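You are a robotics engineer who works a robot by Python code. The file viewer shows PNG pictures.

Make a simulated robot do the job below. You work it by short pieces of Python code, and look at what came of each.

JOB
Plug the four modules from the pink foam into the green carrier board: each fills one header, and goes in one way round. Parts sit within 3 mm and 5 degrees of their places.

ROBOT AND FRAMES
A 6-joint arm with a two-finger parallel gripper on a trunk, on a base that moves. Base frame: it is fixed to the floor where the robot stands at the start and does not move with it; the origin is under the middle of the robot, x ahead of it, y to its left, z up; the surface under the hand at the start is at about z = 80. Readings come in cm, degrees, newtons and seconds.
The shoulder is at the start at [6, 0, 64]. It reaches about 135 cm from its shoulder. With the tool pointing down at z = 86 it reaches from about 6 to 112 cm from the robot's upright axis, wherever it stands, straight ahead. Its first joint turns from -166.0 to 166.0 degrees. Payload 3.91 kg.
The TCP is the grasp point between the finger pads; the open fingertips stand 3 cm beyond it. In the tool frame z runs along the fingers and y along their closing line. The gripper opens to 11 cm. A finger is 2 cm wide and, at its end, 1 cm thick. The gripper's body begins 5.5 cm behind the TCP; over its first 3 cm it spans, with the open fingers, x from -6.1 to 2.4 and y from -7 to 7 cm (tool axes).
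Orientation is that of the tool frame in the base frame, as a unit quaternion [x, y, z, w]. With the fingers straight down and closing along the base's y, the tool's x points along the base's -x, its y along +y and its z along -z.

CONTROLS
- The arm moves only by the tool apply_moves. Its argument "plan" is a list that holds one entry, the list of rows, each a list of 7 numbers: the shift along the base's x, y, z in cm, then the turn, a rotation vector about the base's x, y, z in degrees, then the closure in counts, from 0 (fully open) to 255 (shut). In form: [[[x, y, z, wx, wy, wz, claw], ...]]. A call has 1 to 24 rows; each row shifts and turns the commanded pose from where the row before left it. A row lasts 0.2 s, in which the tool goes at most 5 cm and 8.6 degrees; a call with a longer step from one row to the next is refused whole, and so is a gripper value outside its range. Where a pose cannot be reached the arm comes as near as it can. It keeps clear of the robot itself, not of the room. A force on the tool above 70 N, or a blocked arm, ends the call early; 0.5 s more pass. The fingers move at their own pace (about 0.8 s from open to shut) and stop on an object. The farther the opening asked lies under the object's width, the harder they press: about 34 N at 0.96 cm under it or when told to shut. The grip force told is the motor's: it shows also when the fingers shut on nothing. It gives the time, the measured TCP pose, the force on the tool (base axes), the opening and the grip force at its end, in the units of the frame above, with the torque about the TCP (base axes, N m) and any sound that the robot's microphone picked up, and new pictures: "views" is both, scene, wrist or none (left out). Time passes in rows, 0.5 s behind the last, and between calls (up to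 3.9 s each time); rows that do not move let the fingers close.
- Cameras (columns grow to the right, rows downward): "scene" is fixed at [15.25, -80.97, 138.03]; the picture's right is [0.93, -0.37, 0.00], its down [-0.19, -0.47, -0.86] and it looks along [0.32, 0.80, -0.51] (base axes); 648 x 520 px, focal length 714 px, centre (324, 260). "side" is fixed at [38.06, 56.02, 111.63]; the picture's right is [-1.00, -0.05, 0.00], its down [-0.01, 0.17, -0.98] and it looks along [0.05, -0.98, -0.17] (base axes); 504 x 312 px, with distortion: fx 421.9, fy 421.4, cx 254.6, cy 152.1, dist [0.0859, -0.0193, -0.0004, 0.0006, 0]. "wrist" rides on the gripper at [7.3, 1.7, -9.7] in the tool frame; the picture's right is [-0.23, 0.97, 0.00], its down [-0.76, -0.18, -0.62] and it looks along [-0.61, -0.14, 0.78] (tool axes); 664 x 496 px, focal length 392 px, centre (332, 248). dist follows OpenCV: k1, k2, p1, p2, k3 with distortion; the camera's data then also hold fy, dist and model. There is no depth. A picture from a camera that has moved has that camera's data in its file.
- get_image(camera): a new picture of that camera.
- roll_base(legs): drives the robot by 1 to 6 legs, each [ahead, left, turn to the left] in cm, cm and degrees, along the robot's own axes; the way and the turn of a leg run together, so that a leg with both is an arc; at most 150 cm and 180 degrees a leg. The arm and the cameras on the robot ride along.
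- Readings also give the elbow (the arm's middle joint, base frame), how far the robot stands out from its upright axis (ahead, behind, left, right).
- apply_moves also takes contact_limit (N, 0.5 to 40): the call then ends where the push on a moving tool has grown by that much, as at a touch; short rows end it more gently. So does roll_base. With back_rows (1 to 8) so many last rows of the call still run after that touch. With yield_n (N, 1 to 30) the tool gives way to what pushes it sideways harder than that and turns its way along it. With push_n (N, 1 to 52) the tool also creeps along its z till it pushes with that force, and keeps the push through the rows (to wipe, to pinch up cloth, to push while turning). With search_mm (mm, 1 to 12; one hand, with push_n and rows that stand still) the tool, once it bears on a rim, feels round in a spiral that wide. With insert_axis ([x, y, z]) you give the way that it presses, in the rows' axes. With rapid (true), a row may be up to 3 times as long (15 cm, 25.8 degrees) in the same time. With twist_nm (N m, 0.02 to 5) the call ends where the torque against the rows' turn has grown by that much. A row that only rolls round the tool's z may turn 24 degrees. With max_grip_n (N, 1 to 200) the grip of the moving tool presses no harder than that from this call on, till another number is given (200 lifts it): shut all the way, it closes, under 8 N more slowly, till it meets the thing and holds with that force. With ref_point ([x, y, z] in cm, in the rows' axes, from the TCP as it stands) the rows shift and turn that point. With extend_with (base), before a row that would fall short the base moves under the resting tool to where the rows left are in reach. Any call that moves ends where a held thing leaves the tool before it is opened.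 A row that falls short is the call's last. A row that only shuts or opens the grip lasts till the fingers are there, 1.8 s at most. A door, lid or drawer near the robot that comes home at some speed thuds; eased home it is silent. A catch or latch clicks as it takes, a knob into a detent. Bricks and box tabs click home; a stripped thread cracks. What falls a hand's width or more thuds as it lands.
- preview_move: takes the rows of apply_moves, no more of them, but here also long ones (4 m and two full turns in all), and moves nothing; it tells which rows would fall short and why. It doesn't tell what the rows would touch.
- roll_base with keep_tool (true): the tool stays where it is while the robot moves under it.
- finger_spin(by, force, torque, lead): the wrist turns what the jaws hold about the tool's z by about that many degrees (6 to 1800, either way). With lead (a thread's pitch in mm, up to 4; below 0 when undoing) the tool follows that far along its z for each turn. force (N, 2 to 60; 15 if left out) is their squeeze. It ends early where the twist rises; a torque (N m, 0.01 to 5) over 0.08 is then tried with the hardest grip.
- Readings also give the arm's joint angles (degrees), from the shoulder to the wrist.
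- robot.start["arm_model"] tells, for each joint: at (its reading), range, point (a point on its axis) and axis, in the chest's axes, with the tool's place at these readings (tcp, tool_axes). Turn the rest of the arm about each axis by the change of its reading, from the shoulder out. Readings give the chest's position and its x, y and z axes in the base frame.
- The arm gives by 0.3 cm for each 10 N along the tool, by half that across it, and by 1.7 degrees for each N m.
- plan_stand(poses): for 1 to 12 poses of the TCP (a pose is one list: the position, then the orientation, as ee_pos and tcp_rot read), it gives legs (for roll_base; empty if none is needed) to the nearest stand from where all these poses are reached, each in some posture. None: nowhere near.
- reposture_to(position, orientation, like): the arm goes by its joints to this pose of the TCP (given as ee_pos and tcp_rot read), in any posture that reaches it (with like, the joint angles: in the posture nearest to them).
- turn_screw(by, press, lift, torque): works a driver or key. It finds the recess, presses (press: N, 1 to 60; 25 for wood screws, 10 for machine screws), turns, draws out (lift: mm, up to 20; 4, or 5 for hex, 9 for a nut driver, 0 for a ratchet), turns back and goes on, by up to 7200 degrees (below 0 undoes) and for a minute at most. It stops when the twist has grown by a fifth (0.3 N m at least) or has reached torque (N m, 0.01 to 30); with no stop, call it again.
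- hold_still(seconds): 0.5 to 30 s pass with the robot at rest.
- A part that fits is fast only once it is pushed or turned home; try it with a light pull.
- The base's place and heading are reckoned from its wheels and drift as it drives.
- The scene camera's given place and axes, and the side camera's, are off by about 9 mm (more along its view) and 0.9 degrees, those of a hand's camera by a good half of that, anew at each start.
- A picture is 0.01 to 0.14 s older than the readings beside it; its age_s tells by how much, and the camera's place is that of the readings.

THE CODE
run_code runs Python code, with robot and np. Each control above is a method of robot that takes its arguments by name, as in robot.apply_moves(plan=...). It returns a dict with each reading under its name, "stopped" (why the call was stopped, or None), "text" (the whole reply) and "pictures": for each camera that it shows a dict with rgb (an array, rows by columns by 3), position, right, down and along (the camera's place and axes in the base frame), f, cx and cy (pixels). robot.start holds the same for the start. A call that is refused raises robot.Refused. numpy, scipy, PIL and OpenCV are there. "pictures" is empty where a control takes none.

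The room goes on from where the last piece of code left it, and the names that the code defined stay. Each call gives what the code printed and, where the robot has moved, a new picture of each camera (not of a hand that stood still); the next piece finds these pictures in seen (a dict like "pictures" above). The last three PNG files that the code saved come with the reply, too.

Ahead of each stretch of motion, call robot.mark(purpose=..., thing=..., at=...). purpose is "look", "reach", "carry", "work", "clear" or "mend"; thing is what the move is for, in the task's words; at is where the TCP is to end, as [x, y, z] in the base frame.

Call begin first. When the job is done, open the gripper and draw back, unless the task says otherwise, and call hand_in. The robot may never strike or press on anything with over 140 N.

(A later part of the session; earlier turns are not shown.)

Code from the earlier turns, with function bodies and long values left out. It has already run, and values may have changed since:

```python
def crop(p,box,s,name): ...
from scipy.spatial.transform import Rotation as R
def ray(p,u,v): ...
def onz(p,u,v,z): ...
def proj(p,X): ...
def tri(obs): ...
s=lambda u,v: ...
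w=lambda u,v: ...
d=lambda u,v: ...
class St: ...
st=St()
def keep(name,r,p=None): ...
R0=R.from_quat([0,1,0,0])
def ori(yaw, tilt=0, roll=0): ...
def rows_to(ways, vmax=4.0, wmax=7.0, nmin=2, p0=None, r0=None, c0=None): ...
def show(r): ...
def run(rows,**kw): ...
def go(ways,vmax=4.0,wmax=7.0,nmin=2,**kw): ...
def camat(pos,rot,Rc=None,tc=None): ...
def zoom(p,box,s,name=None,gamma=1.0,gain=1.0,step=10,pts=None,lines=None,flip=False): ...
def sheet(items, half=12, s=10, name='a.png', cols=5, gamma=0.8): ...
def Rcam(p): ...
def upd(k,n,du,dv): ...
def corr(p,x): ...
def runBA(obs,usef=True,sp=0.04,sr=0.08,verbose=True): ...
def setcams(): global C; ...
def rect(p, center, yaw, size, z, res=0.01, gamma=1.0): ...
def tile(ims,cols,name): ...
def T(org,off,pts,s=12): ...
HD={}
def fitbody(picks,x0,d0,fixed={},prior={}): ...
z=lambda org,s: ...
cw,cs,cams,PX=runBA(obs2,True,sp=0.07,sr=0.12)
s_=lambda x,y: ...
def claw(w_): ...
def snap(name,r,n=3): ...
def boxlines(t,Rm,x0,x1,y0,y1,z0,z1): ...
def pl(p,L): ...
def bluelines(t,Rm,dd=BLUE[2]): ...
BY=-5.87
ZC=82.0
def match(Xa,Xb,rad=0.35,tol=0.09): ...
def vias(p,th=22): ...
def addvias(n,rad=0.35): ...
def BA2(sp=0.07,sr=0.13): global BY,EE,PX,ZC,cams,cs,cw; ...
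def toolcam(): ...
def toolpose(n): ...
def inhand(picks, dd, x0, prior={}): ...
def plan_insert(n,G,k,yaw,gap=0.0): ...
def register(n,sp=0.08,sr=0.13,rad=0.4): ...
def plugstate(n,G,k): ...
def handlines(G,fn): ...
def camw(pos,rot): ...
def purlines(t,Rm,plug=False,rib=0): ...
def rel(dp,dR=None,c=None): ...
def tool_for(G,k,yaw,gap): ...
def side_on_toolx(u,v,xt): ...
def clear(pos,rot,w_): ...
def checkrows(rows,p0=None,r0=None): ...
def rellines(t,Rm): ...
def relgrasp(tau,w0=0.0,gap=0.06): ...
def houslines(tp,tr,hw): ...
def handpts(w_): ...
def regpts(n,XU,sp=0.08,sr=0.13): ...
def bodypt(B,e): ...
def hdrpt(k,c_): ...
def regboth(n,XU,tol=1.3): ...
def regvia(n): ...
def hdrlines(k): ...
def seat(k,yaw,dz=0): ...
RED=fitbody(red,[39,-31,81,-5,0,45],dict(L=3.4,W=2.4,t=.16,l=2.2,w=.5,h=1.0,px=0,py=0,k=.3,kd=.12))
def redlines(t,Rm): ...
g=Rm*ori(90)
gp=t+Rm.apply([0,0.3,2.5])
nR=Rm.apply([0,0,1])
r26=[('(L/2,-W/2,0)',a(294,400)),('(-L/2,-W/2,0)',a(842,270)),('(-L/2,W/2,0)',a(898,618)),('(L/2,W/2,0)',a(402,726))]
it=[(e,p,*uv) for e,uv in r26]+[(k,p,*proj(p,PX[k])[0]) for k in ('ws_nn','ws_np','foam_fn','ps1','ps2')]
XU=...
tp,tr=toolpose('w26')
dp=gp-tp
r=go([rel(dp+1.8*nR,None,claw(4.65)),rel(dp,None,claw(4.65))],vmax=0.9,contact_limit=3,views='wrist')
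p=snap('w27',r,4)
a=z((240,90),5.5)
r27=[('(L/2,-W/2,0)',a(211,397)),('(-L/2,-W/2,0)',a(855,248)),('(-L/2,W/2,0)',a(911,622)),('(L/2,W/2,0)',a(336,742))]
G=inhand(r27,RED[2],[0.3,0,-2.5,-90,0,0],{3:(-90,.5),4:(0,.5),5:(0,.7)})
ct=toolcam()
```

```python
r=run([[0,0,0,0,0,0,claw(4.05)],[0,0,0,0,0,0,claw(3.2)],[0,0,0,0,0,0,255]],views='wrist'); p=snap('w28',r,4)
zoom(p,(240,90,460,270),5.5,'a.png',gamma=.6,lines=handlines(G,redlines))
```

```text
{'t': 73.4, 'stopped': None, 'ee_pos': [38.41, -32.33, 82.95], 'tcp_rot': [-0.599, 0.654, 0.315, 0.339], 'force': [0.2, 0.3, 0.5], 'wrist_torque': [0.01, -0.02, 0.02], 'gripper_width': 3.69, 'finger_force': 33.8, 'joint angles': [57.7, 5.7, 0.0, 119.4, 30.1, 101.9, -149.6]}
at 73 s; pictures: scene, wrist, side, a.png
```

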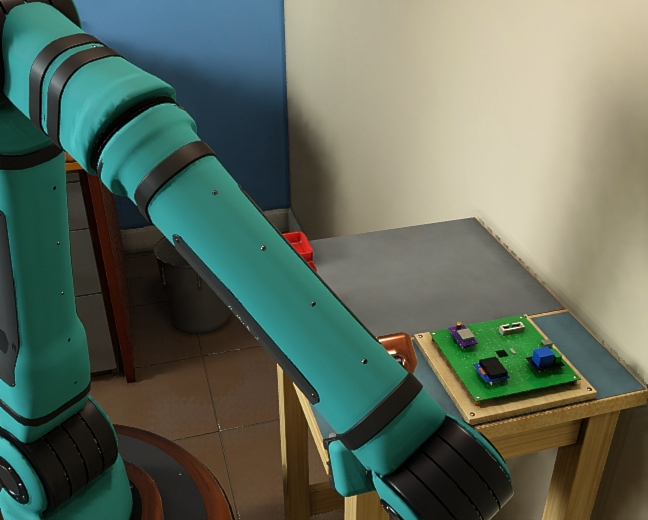

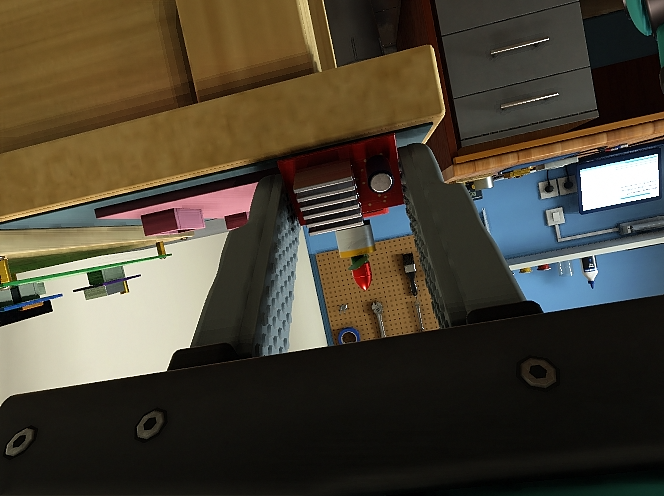

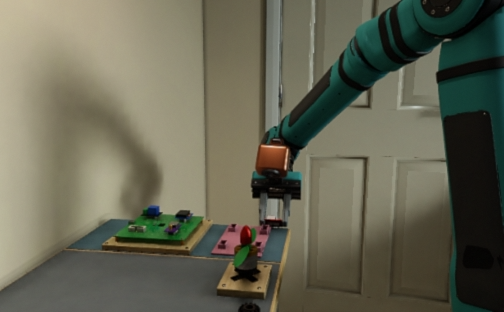

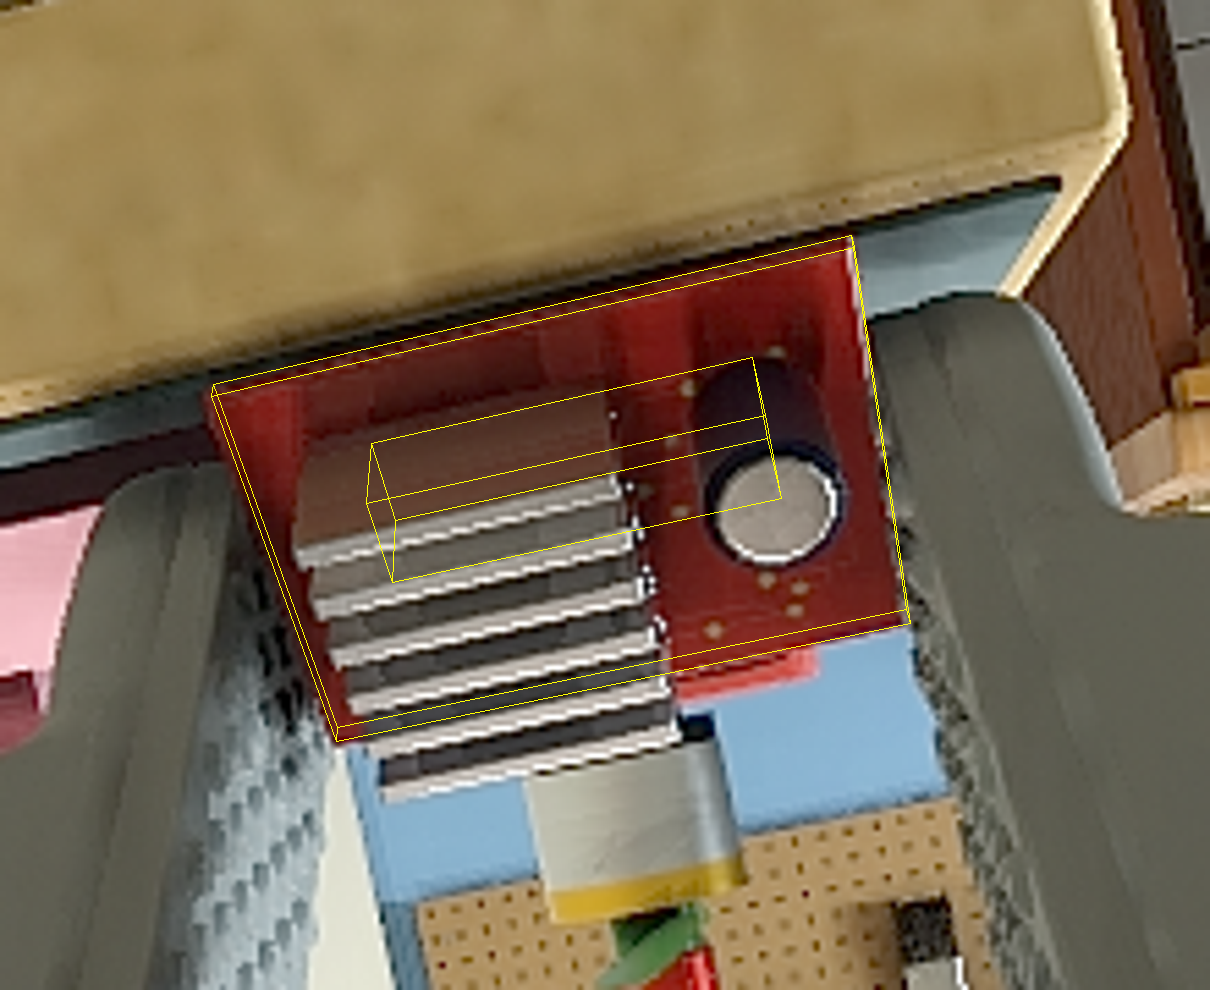

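```python
hp_,hr_=tool_for(G,'fp',BY,1.3); print(hp_,(hr_*R0.inv()).as_euler('ZYX',degrees=True))
ways=[(st.pos+[0,-0.3,1.6],st.rot,255),(st.pos+[1.0,0,4.3],ori(85,47),255),([52,-26.5,90],ori(84.5,15),255),([61.5,-22.3,89.7],hr_,255),(hp_,hr_,255)]
rows=rows_to(ways,vmax=2.5); checkrows(rows); pv=robot.preview_move(plan=[rows])['text']; print(pv)
p_,r_=st.pos.copy(),st.rot
for x in rows:
    p_=p_+x[:3]; r_=R.from_rotvec(np.radians(x[3:6]))*r_; X=np.array([q for l in redlines(p_+r_.apply(G[0]),r_*G[1]) for q in l]); print(X.mean(0)[:2].round(1),round(X[:,2].min(),1),end='; ')
if 'every row' in pv:
    robot.mark(purpose='carry',thing='the red driver module',at=(hp_-[0,0,2.05]).tolist())
    r=run(rows,views='wrist'); p=snap('w29',r,4); register('w29'); plugstate('w29',G,'fp'); p=C['w29']
    zoom(p,(240,80,460,260),5.5,'a.png',gamma=.6,lines=handlines(G,redlines)+pl(p,hdrlines('fp')))
```

```text
[ 64.6   -20.979  87.678] [83.85  -0.307  0.128]
16 rows; wall (4.63, 'wrist', 15) things [(1.1, 'finger', 'foam', 0), (1.77, 'finger', 'hdr fp', 15), (2.22, 'finger', 'hdr fp', 14)]
every row is in reach
[ 38.6 -30.4] 80.9; [ 38.9 -30.5] 82.5; [ 39.9 -30.4] 84.3; [ 41.9 -29.7] 84.7; [ 44.  -28.9] 85.0; [ 46.  -28.2] 85.4; [ 48.  -27.5] 85.7; [ 50.1 -26.8] 86.1; [ 52.1 -26.1] 86.5; [ 54.3 -25.3] 86.4; [ 56.4 -24.5] 86.4; [ 58.5 -23.8] 86.3; [ 60.6 -23. ] 86.3; [ 62.5 -22.2] 85.6; [ 63.9 -21.6] 84.7; [ 64.5 -21.4] 84.2; {'t': 77.1, 'stopped': None, 'ee_pos': [64.39, -21.01, 87.81], 'tcp_rot': [-0.668, 0.744, -0.001, 0.0], 'force': [0.2, -0.1, -0.3], 'wrist_torque': [0.03, 0.01, 0.05], 'gripper_width': 3.69, 'finger_force': 33.7, 'joint angles': [19.7, 3.9, 0.0, 106.1, 0.1, 69.7, -103.5]}
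w29 matched 54 rms px 0.20783740358793576 e [ 0.013  0.025  0.13  -0.061  0.062 -0.024]
plug - header top [-0.168  0.148  1.266] ypr [-5.953 -0.256 -0.129] tool [ 64.418 -20.822  87.643]
at 77 s; pictures: scene, wrist, side, a.png
```

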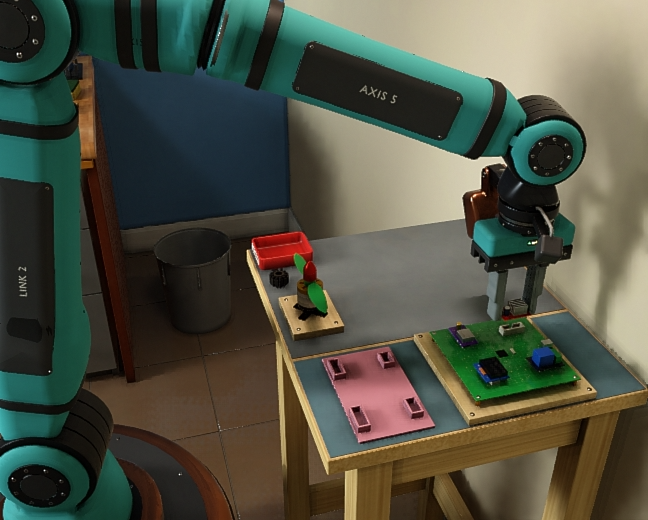

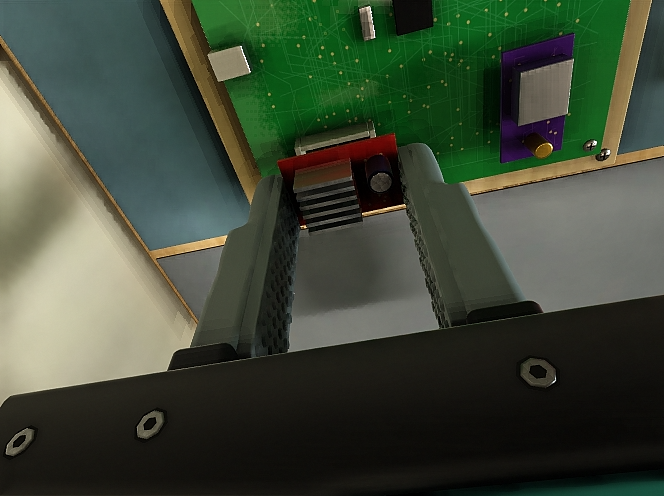

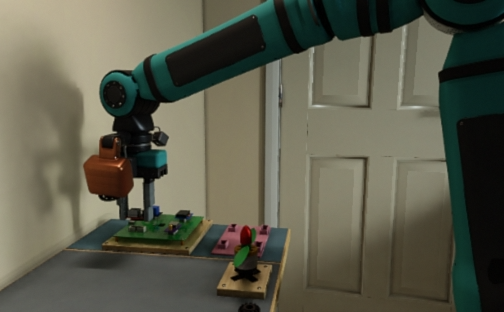

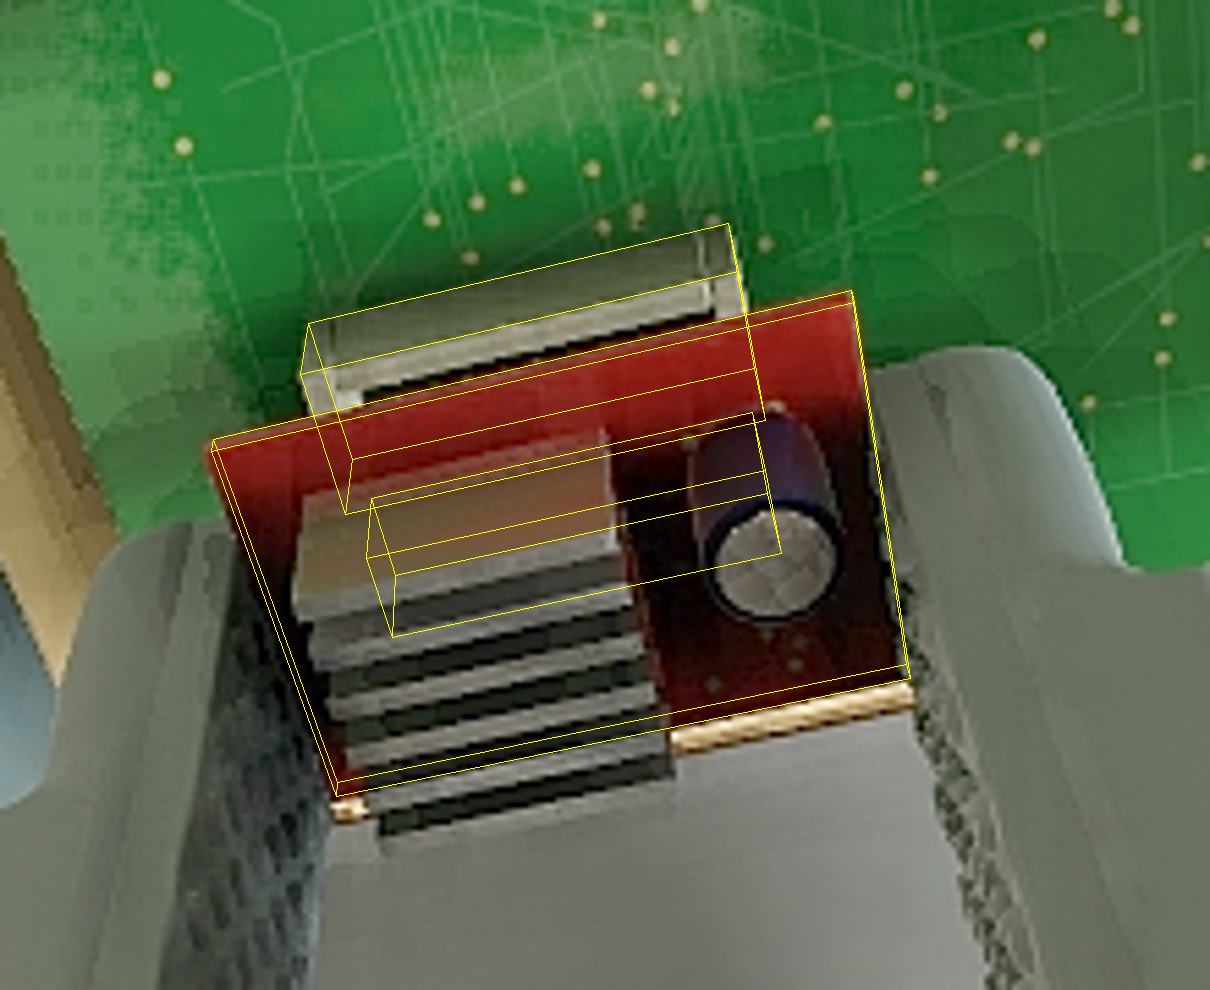

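```python
a=z((240,80),5.5)
G=inhand([('(L/2,-W/2,0)',a(207,453)),('(-L/2,-W/2,0)',a(853,304)),('(-L/2,W/2,0)',a(908,679)),('(L/2,W/2,0)',a(333,797))],RED[2],[-0.39,0,-2.5,-90,0,0],{2:(-2.5,.04),3:(-90,.5),4:(0,.5),5:(0,.7)})
plugstate('w29',G,'fp')
tp,tr=toolpose('w29'); pb=tp+tr.apply(G[0]+G[1].apply([0,0,-.94])); dp=np.array([*HD['fp'][:2],ZC+HD['fp'][6]])-pb; print(dp)
rows=[[dp[0],dp[1],-0.45,0,0,0,255],[0,0,dp[2]+0.7,0,0,0,255]]+[[0,0,-0.15,0,0,0,255]]*4
r=run([[float(a) for a in x] for x in rows],contact_limit=6,views='wrist')
p=snap('w30',r); register('w30'); plugstate('w30',G,'fp')
zoom(C['w30'],(240,80,460,260),5.5,'a.png',gamma=.6,lines=handlines(G,redlines)+pl(C['w30'],hdrlines('fp')))
```

```text
in hand [ -0.395   0.006  -2.489 -89.864  -0.077  -0.397] sd [0.017 0.008 0.03  0.215 0.396 0.518] max px 0.1859449489945746
plug - header top [-0.151  0.141  1.276] ypr [-6.021 -0.205 -0.218] tool [ 64.418 -20.822  87.643]
[ 0.151 -0.141 -1.276]
{'t': 79.1, 'stopped': "stopped in row 6: the force on the tool changed by as much as was asked; the commanded pose now lies on the row's line, as far along as the tool got", 'ee_pos': [64.57, -21.0, 86.32], 'tcp_rot': [-0.668, 0.744, 0.0, 0.001], 'force': [1.1, 0.5, 0.8], 'wrist_torque': [0.05, -0.02, 0.02], 'gripper_width': 3.69, 'finger_force': 33.9, 'joint angles': [19.9, 4.6, 0.0, 106.9, 0.2, 68.3, -103.7]}
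w30 matched 59 rms px 0.31037419557446005 e [ 0.056 -0.012 -0.128 -0.101 -0.047  0.046]
plug - header top [ 0.046  0.002 -0.158] ypr [-6.018 -0.224 -0.2  ] tool [ 64.614 -20.962  86.209]
at 79 s; pictures: scene, wrist, side, a.png
```

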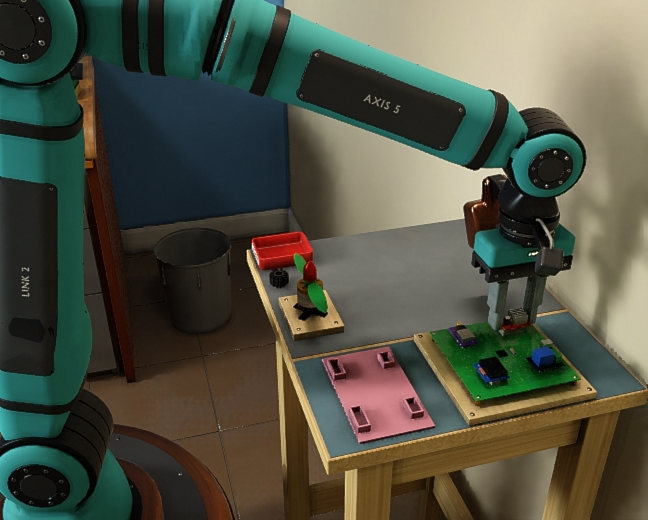

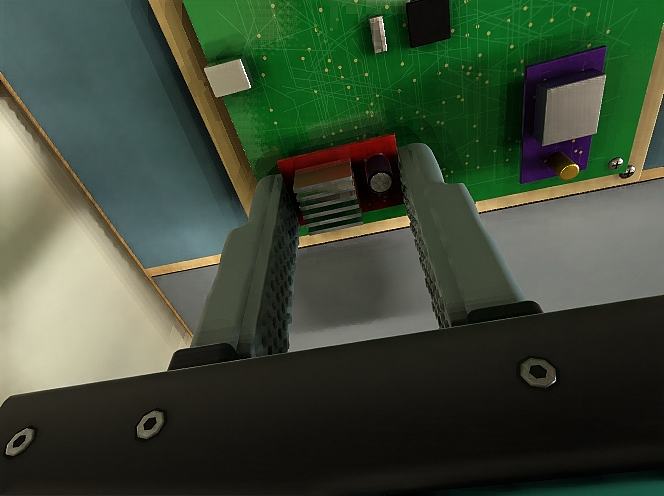

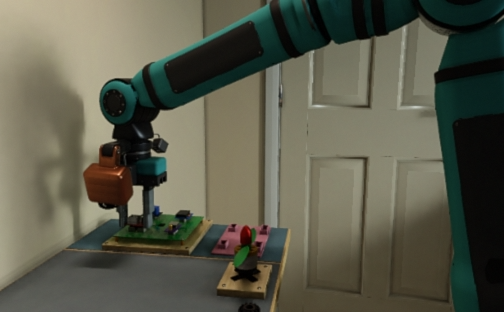

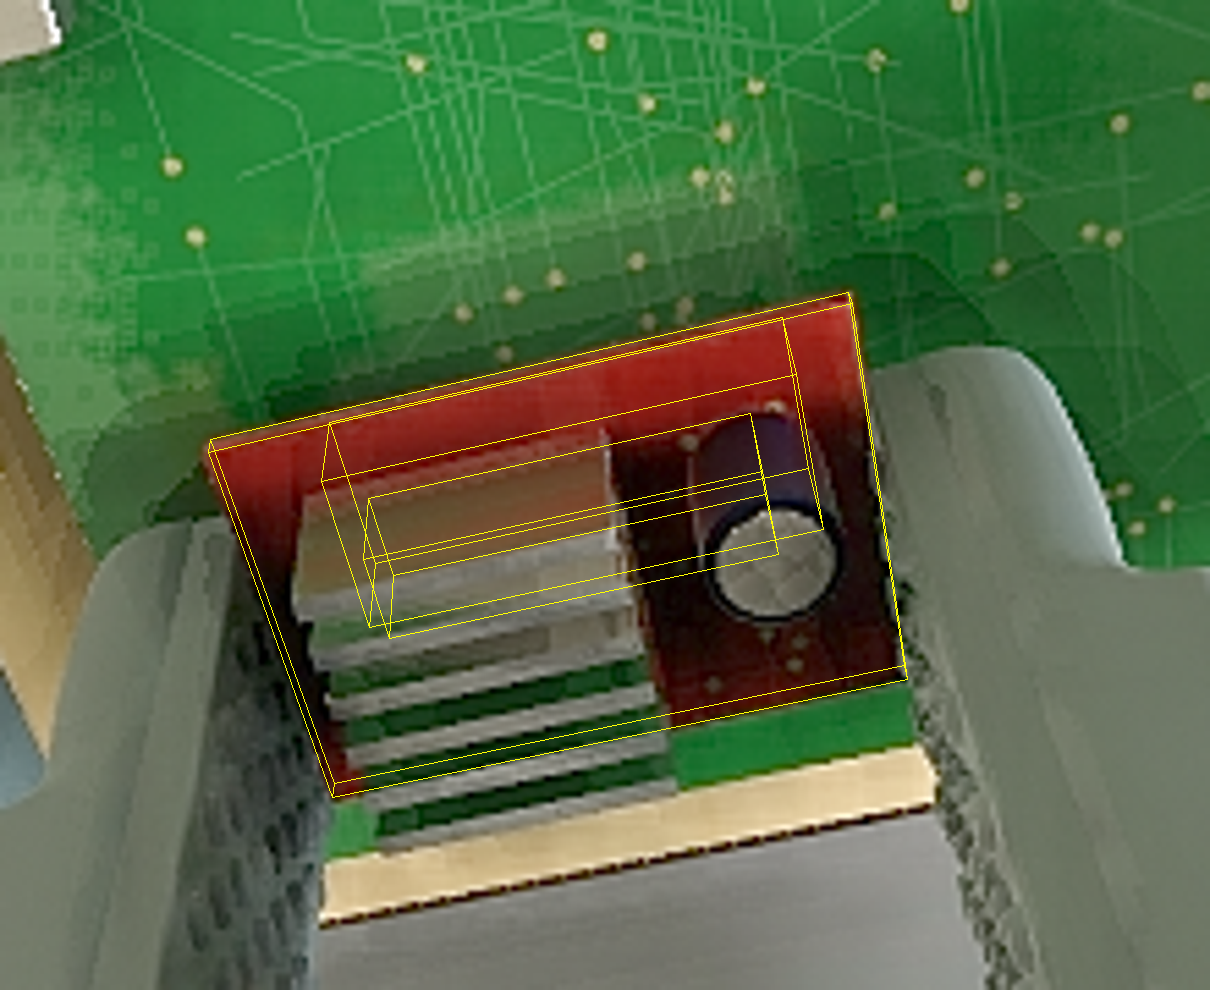

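```python
robot.mark(purpose='work',thing='the red driver module, pressed into its header',at=[64.57,-21.0,85.65])
r=run([[0,0,0,0,0,0,255]]*8,push_n=22,views='wrist')
p=snap('w31',r); register('w31'); plugstate('w31',G,'fp')
zoom(C['w31'],(240,80,460,260),5.5,'a.png',gamma=.6,lines=handlines(G,redlines)+pl(C['w31'],hdrlines('fp')))
```

```text
{'t': 80.8, 'stopped': None, 'ee_pos': [64.67, -21.03, 85.7], 'tcp_rot': [-0.668, 0.744, 0.001, 0.0], 'force': [-3.7, 1.3, 21.5], 'wrist_torque': [0.03, 0.23, 0.02], 'gripper_width': 3.69, 'finger_force': 33.5, 'joint angles': [19.8, 5.0, 0.0, 107.2, 0.0, 67.8, -103.5]}
  >> heard: snap
w31 matched 55 rms px 0.39209716350112456 e [-0.112  0.169  0.063 -0.116 -0.124  0.034]
plug - header top [ 0.029  0.001 -0.797] ypr [-6.034 -0.032 -0.322] tool [ 64.609 -20.957  85.569]
at 81 s; pictures: scene, wrist, side, a.png
```

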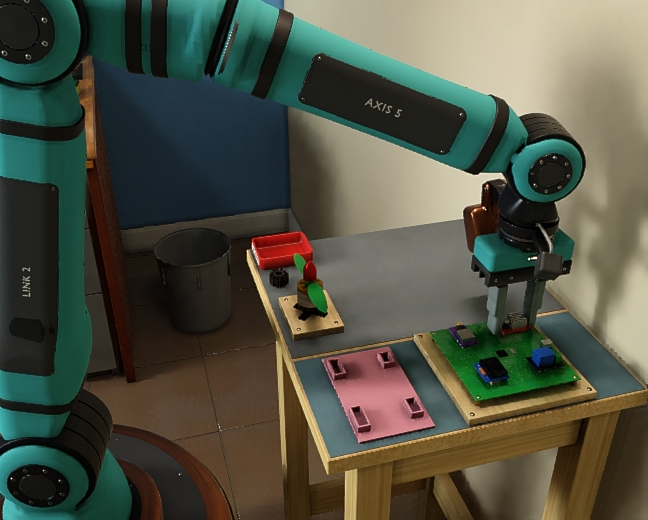

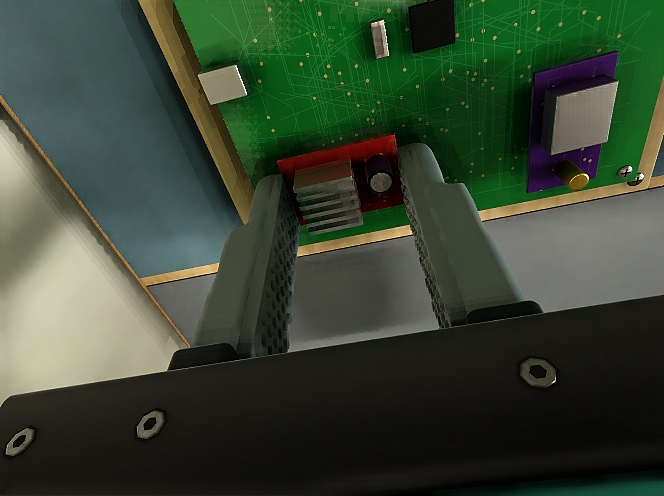

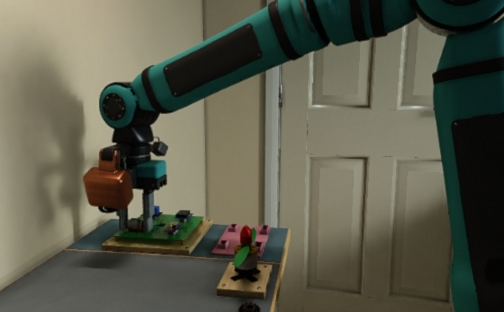

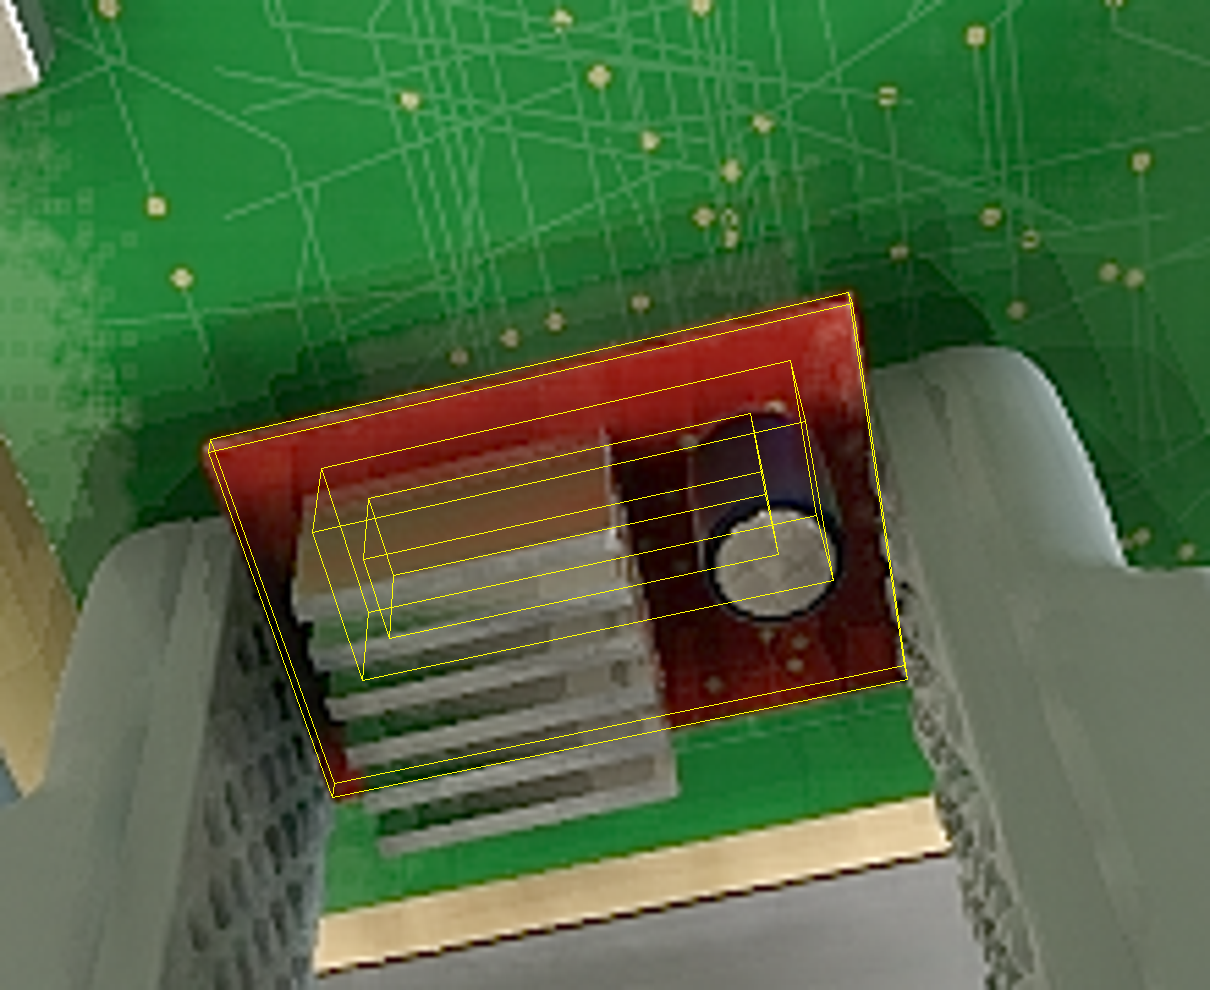

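```python
robot.mark(purpose='clear',thing='the red driver module and the carrier board',at=[58.5,-29,100])
r=run([[-0.05,0,0.5,0,0,0,255],[0,0,0.5,0,0,0,255],[0,0,0,0,0,0,255],[0,0,0,0,0,0,claw(5.0)],[0,0,0.9,0,0,0,claw(5.0)],[0,0,1.8,0,0,0,claw(5.0)],[-0.5,-0.5,2.5,0,0,0,claw(5.6)],[-1.5,-2,2.8,0,0,0,claw(7.5)],[-1.8,-2.4,2.8,0,0,0,claw(9.5)],[-1.5,-2.1,2.4,0,0,0,0],[-0.7,-1,1.1,0,0,0,0],[0,0,0,0,0,0,0]],views='wrist')
p=snap('w32',r,4); register('w32'); p=C['w32']
L_=bluelines(*seat('nn',BY-90,.06))+purlines(*seat('np',BY+90,.06))+rellines(*seat('fn',BY+180,.06))[:36]+redlines(*seat('fp',BY,.06))[:12]
zoom(p,(150,0,450,230),4.3,'a.png',gamma=.65,lines=pl(p,L_))
zoom(seen['side'],(90,185,300,305),6,'b.png',gamma=.7)
zoom(seen['scene'],(240,215,648,480),3.2,'c.png',gamma=.8)
```

```text
{'t': 83.8, 'stopped': None, 'ee_pos': [58.92, -29.17, 100.15], 'tcp_rot': [-0.669, 0.744, 0.001, 0.001], 'force': [0.2, 0.4, 0.0], 'wrist_torque': [-0.03, -0.01, 0.01], 'gripper_width': 11.01, 'finger_force': 0.0, 'joint angles': [29.1, 0.6, 0.0, 96.7, 0.2, 82.6, -113.0]}
w32 matched 60 rms px 0.1752590456094139 e [-0.028  0.078  0.162 -0.04  -0.008  0.007]
at 84 s; pictures: scene, wrist, side, a.png, b.png, c.png
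```

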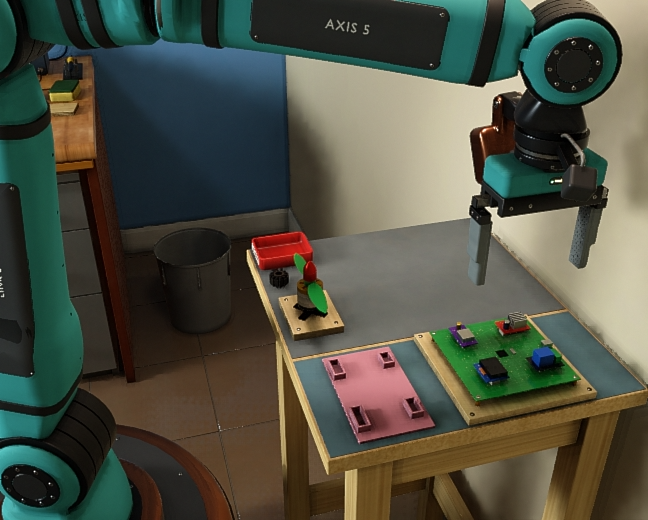

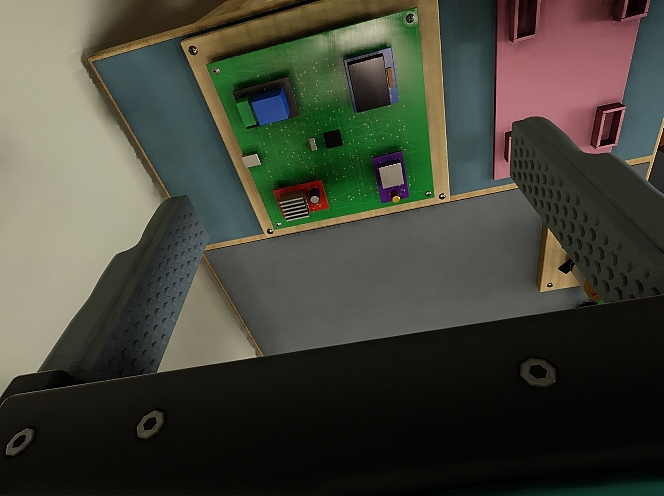

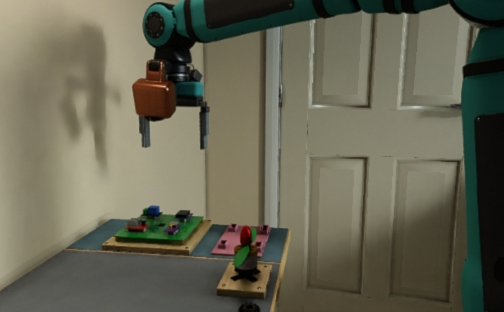

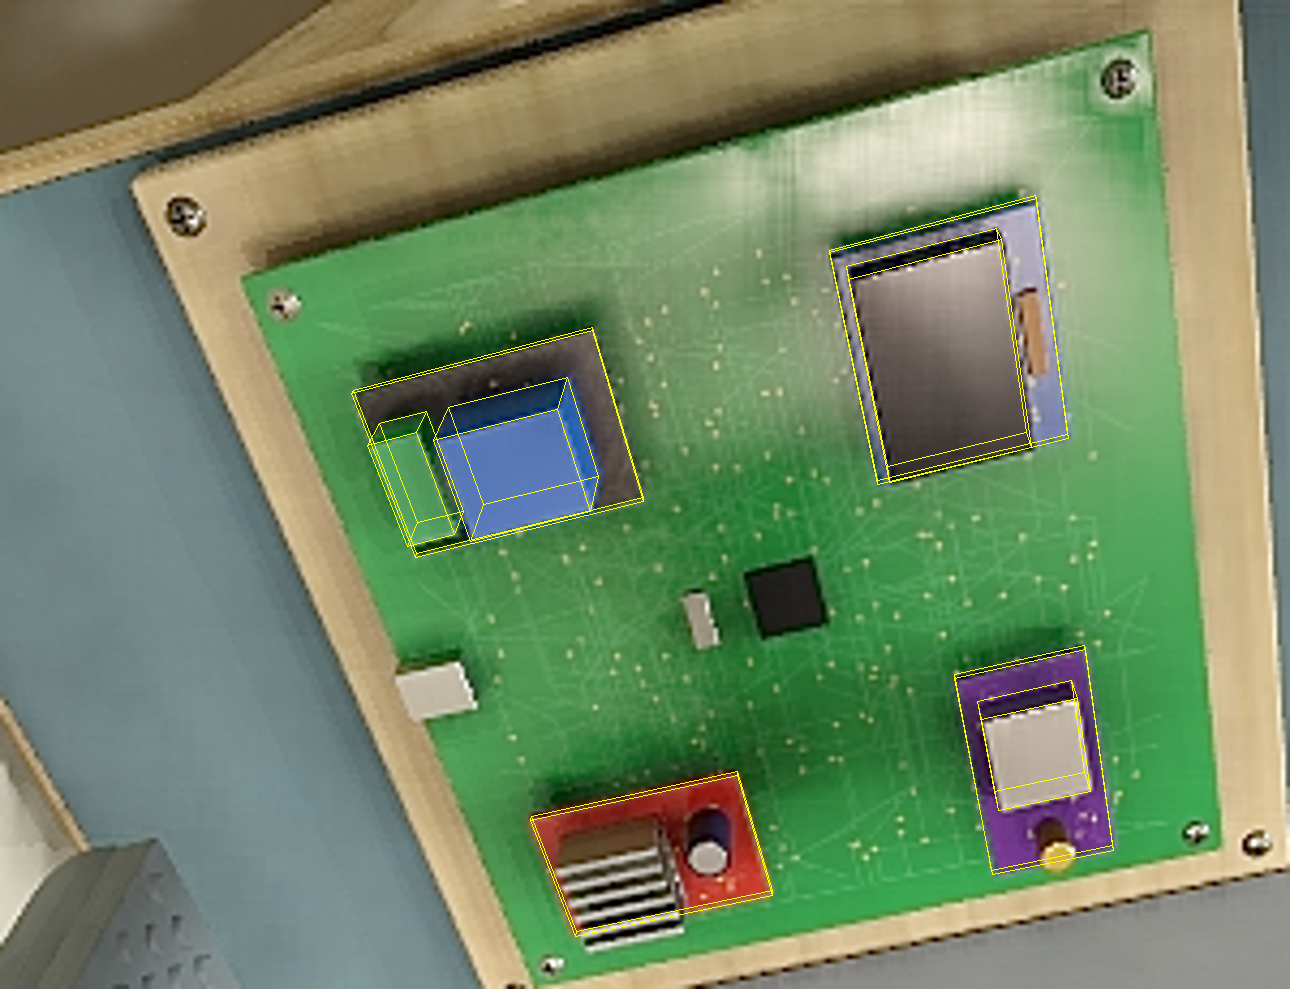

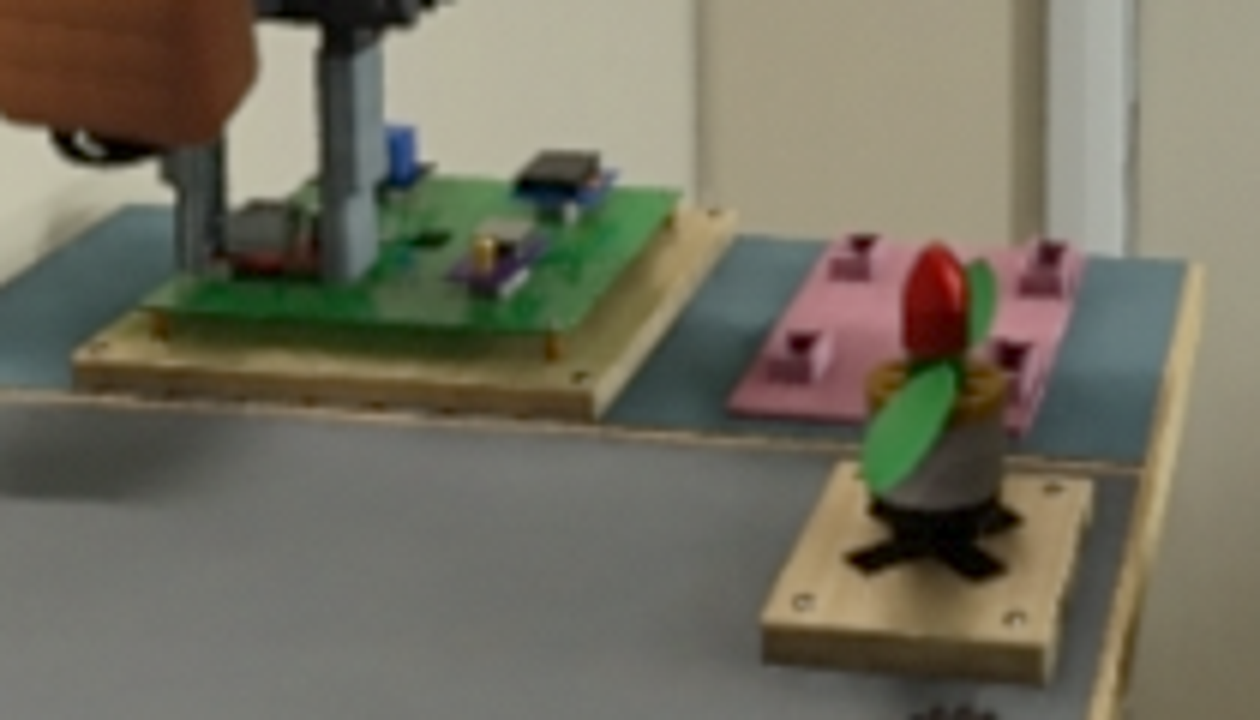

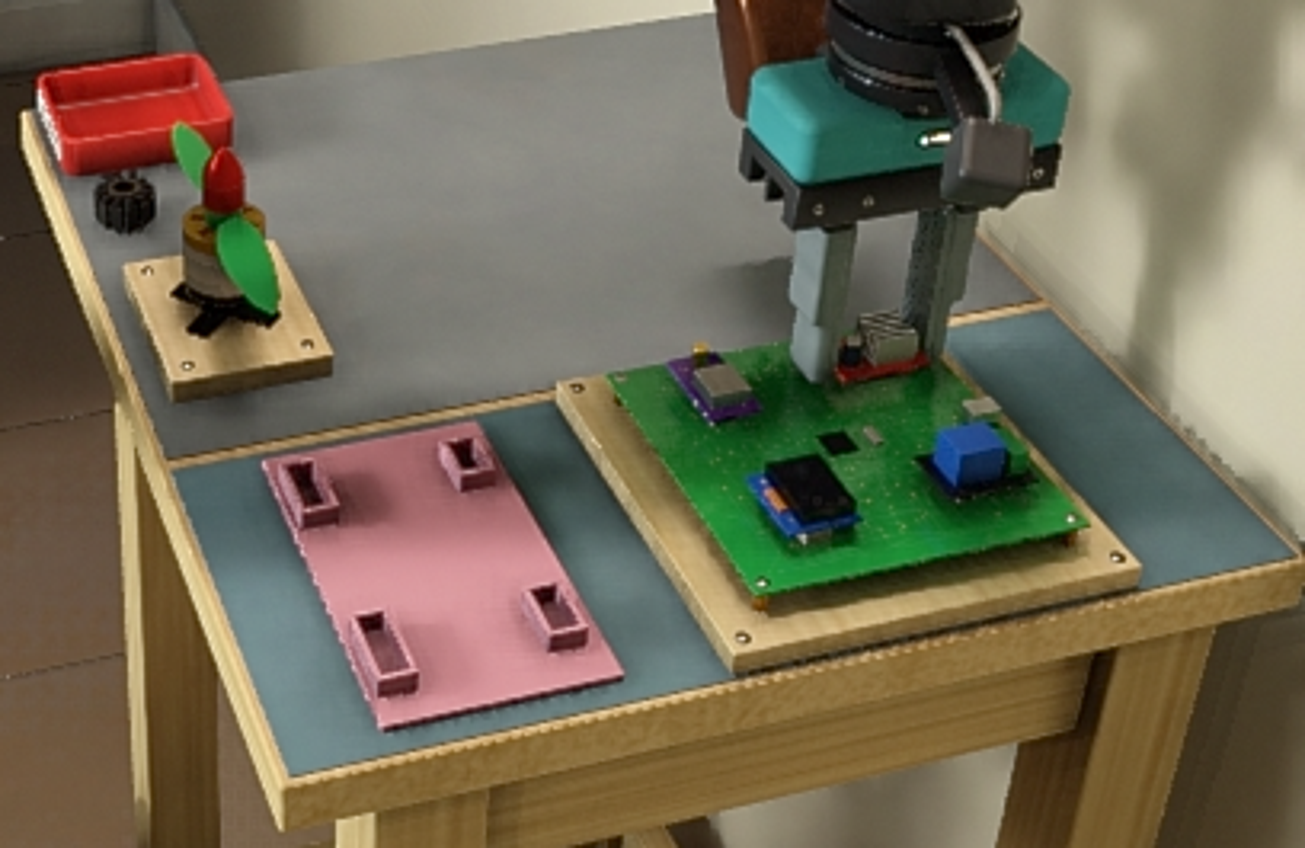

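Request:
hand_in()

```text
Handed in.
```

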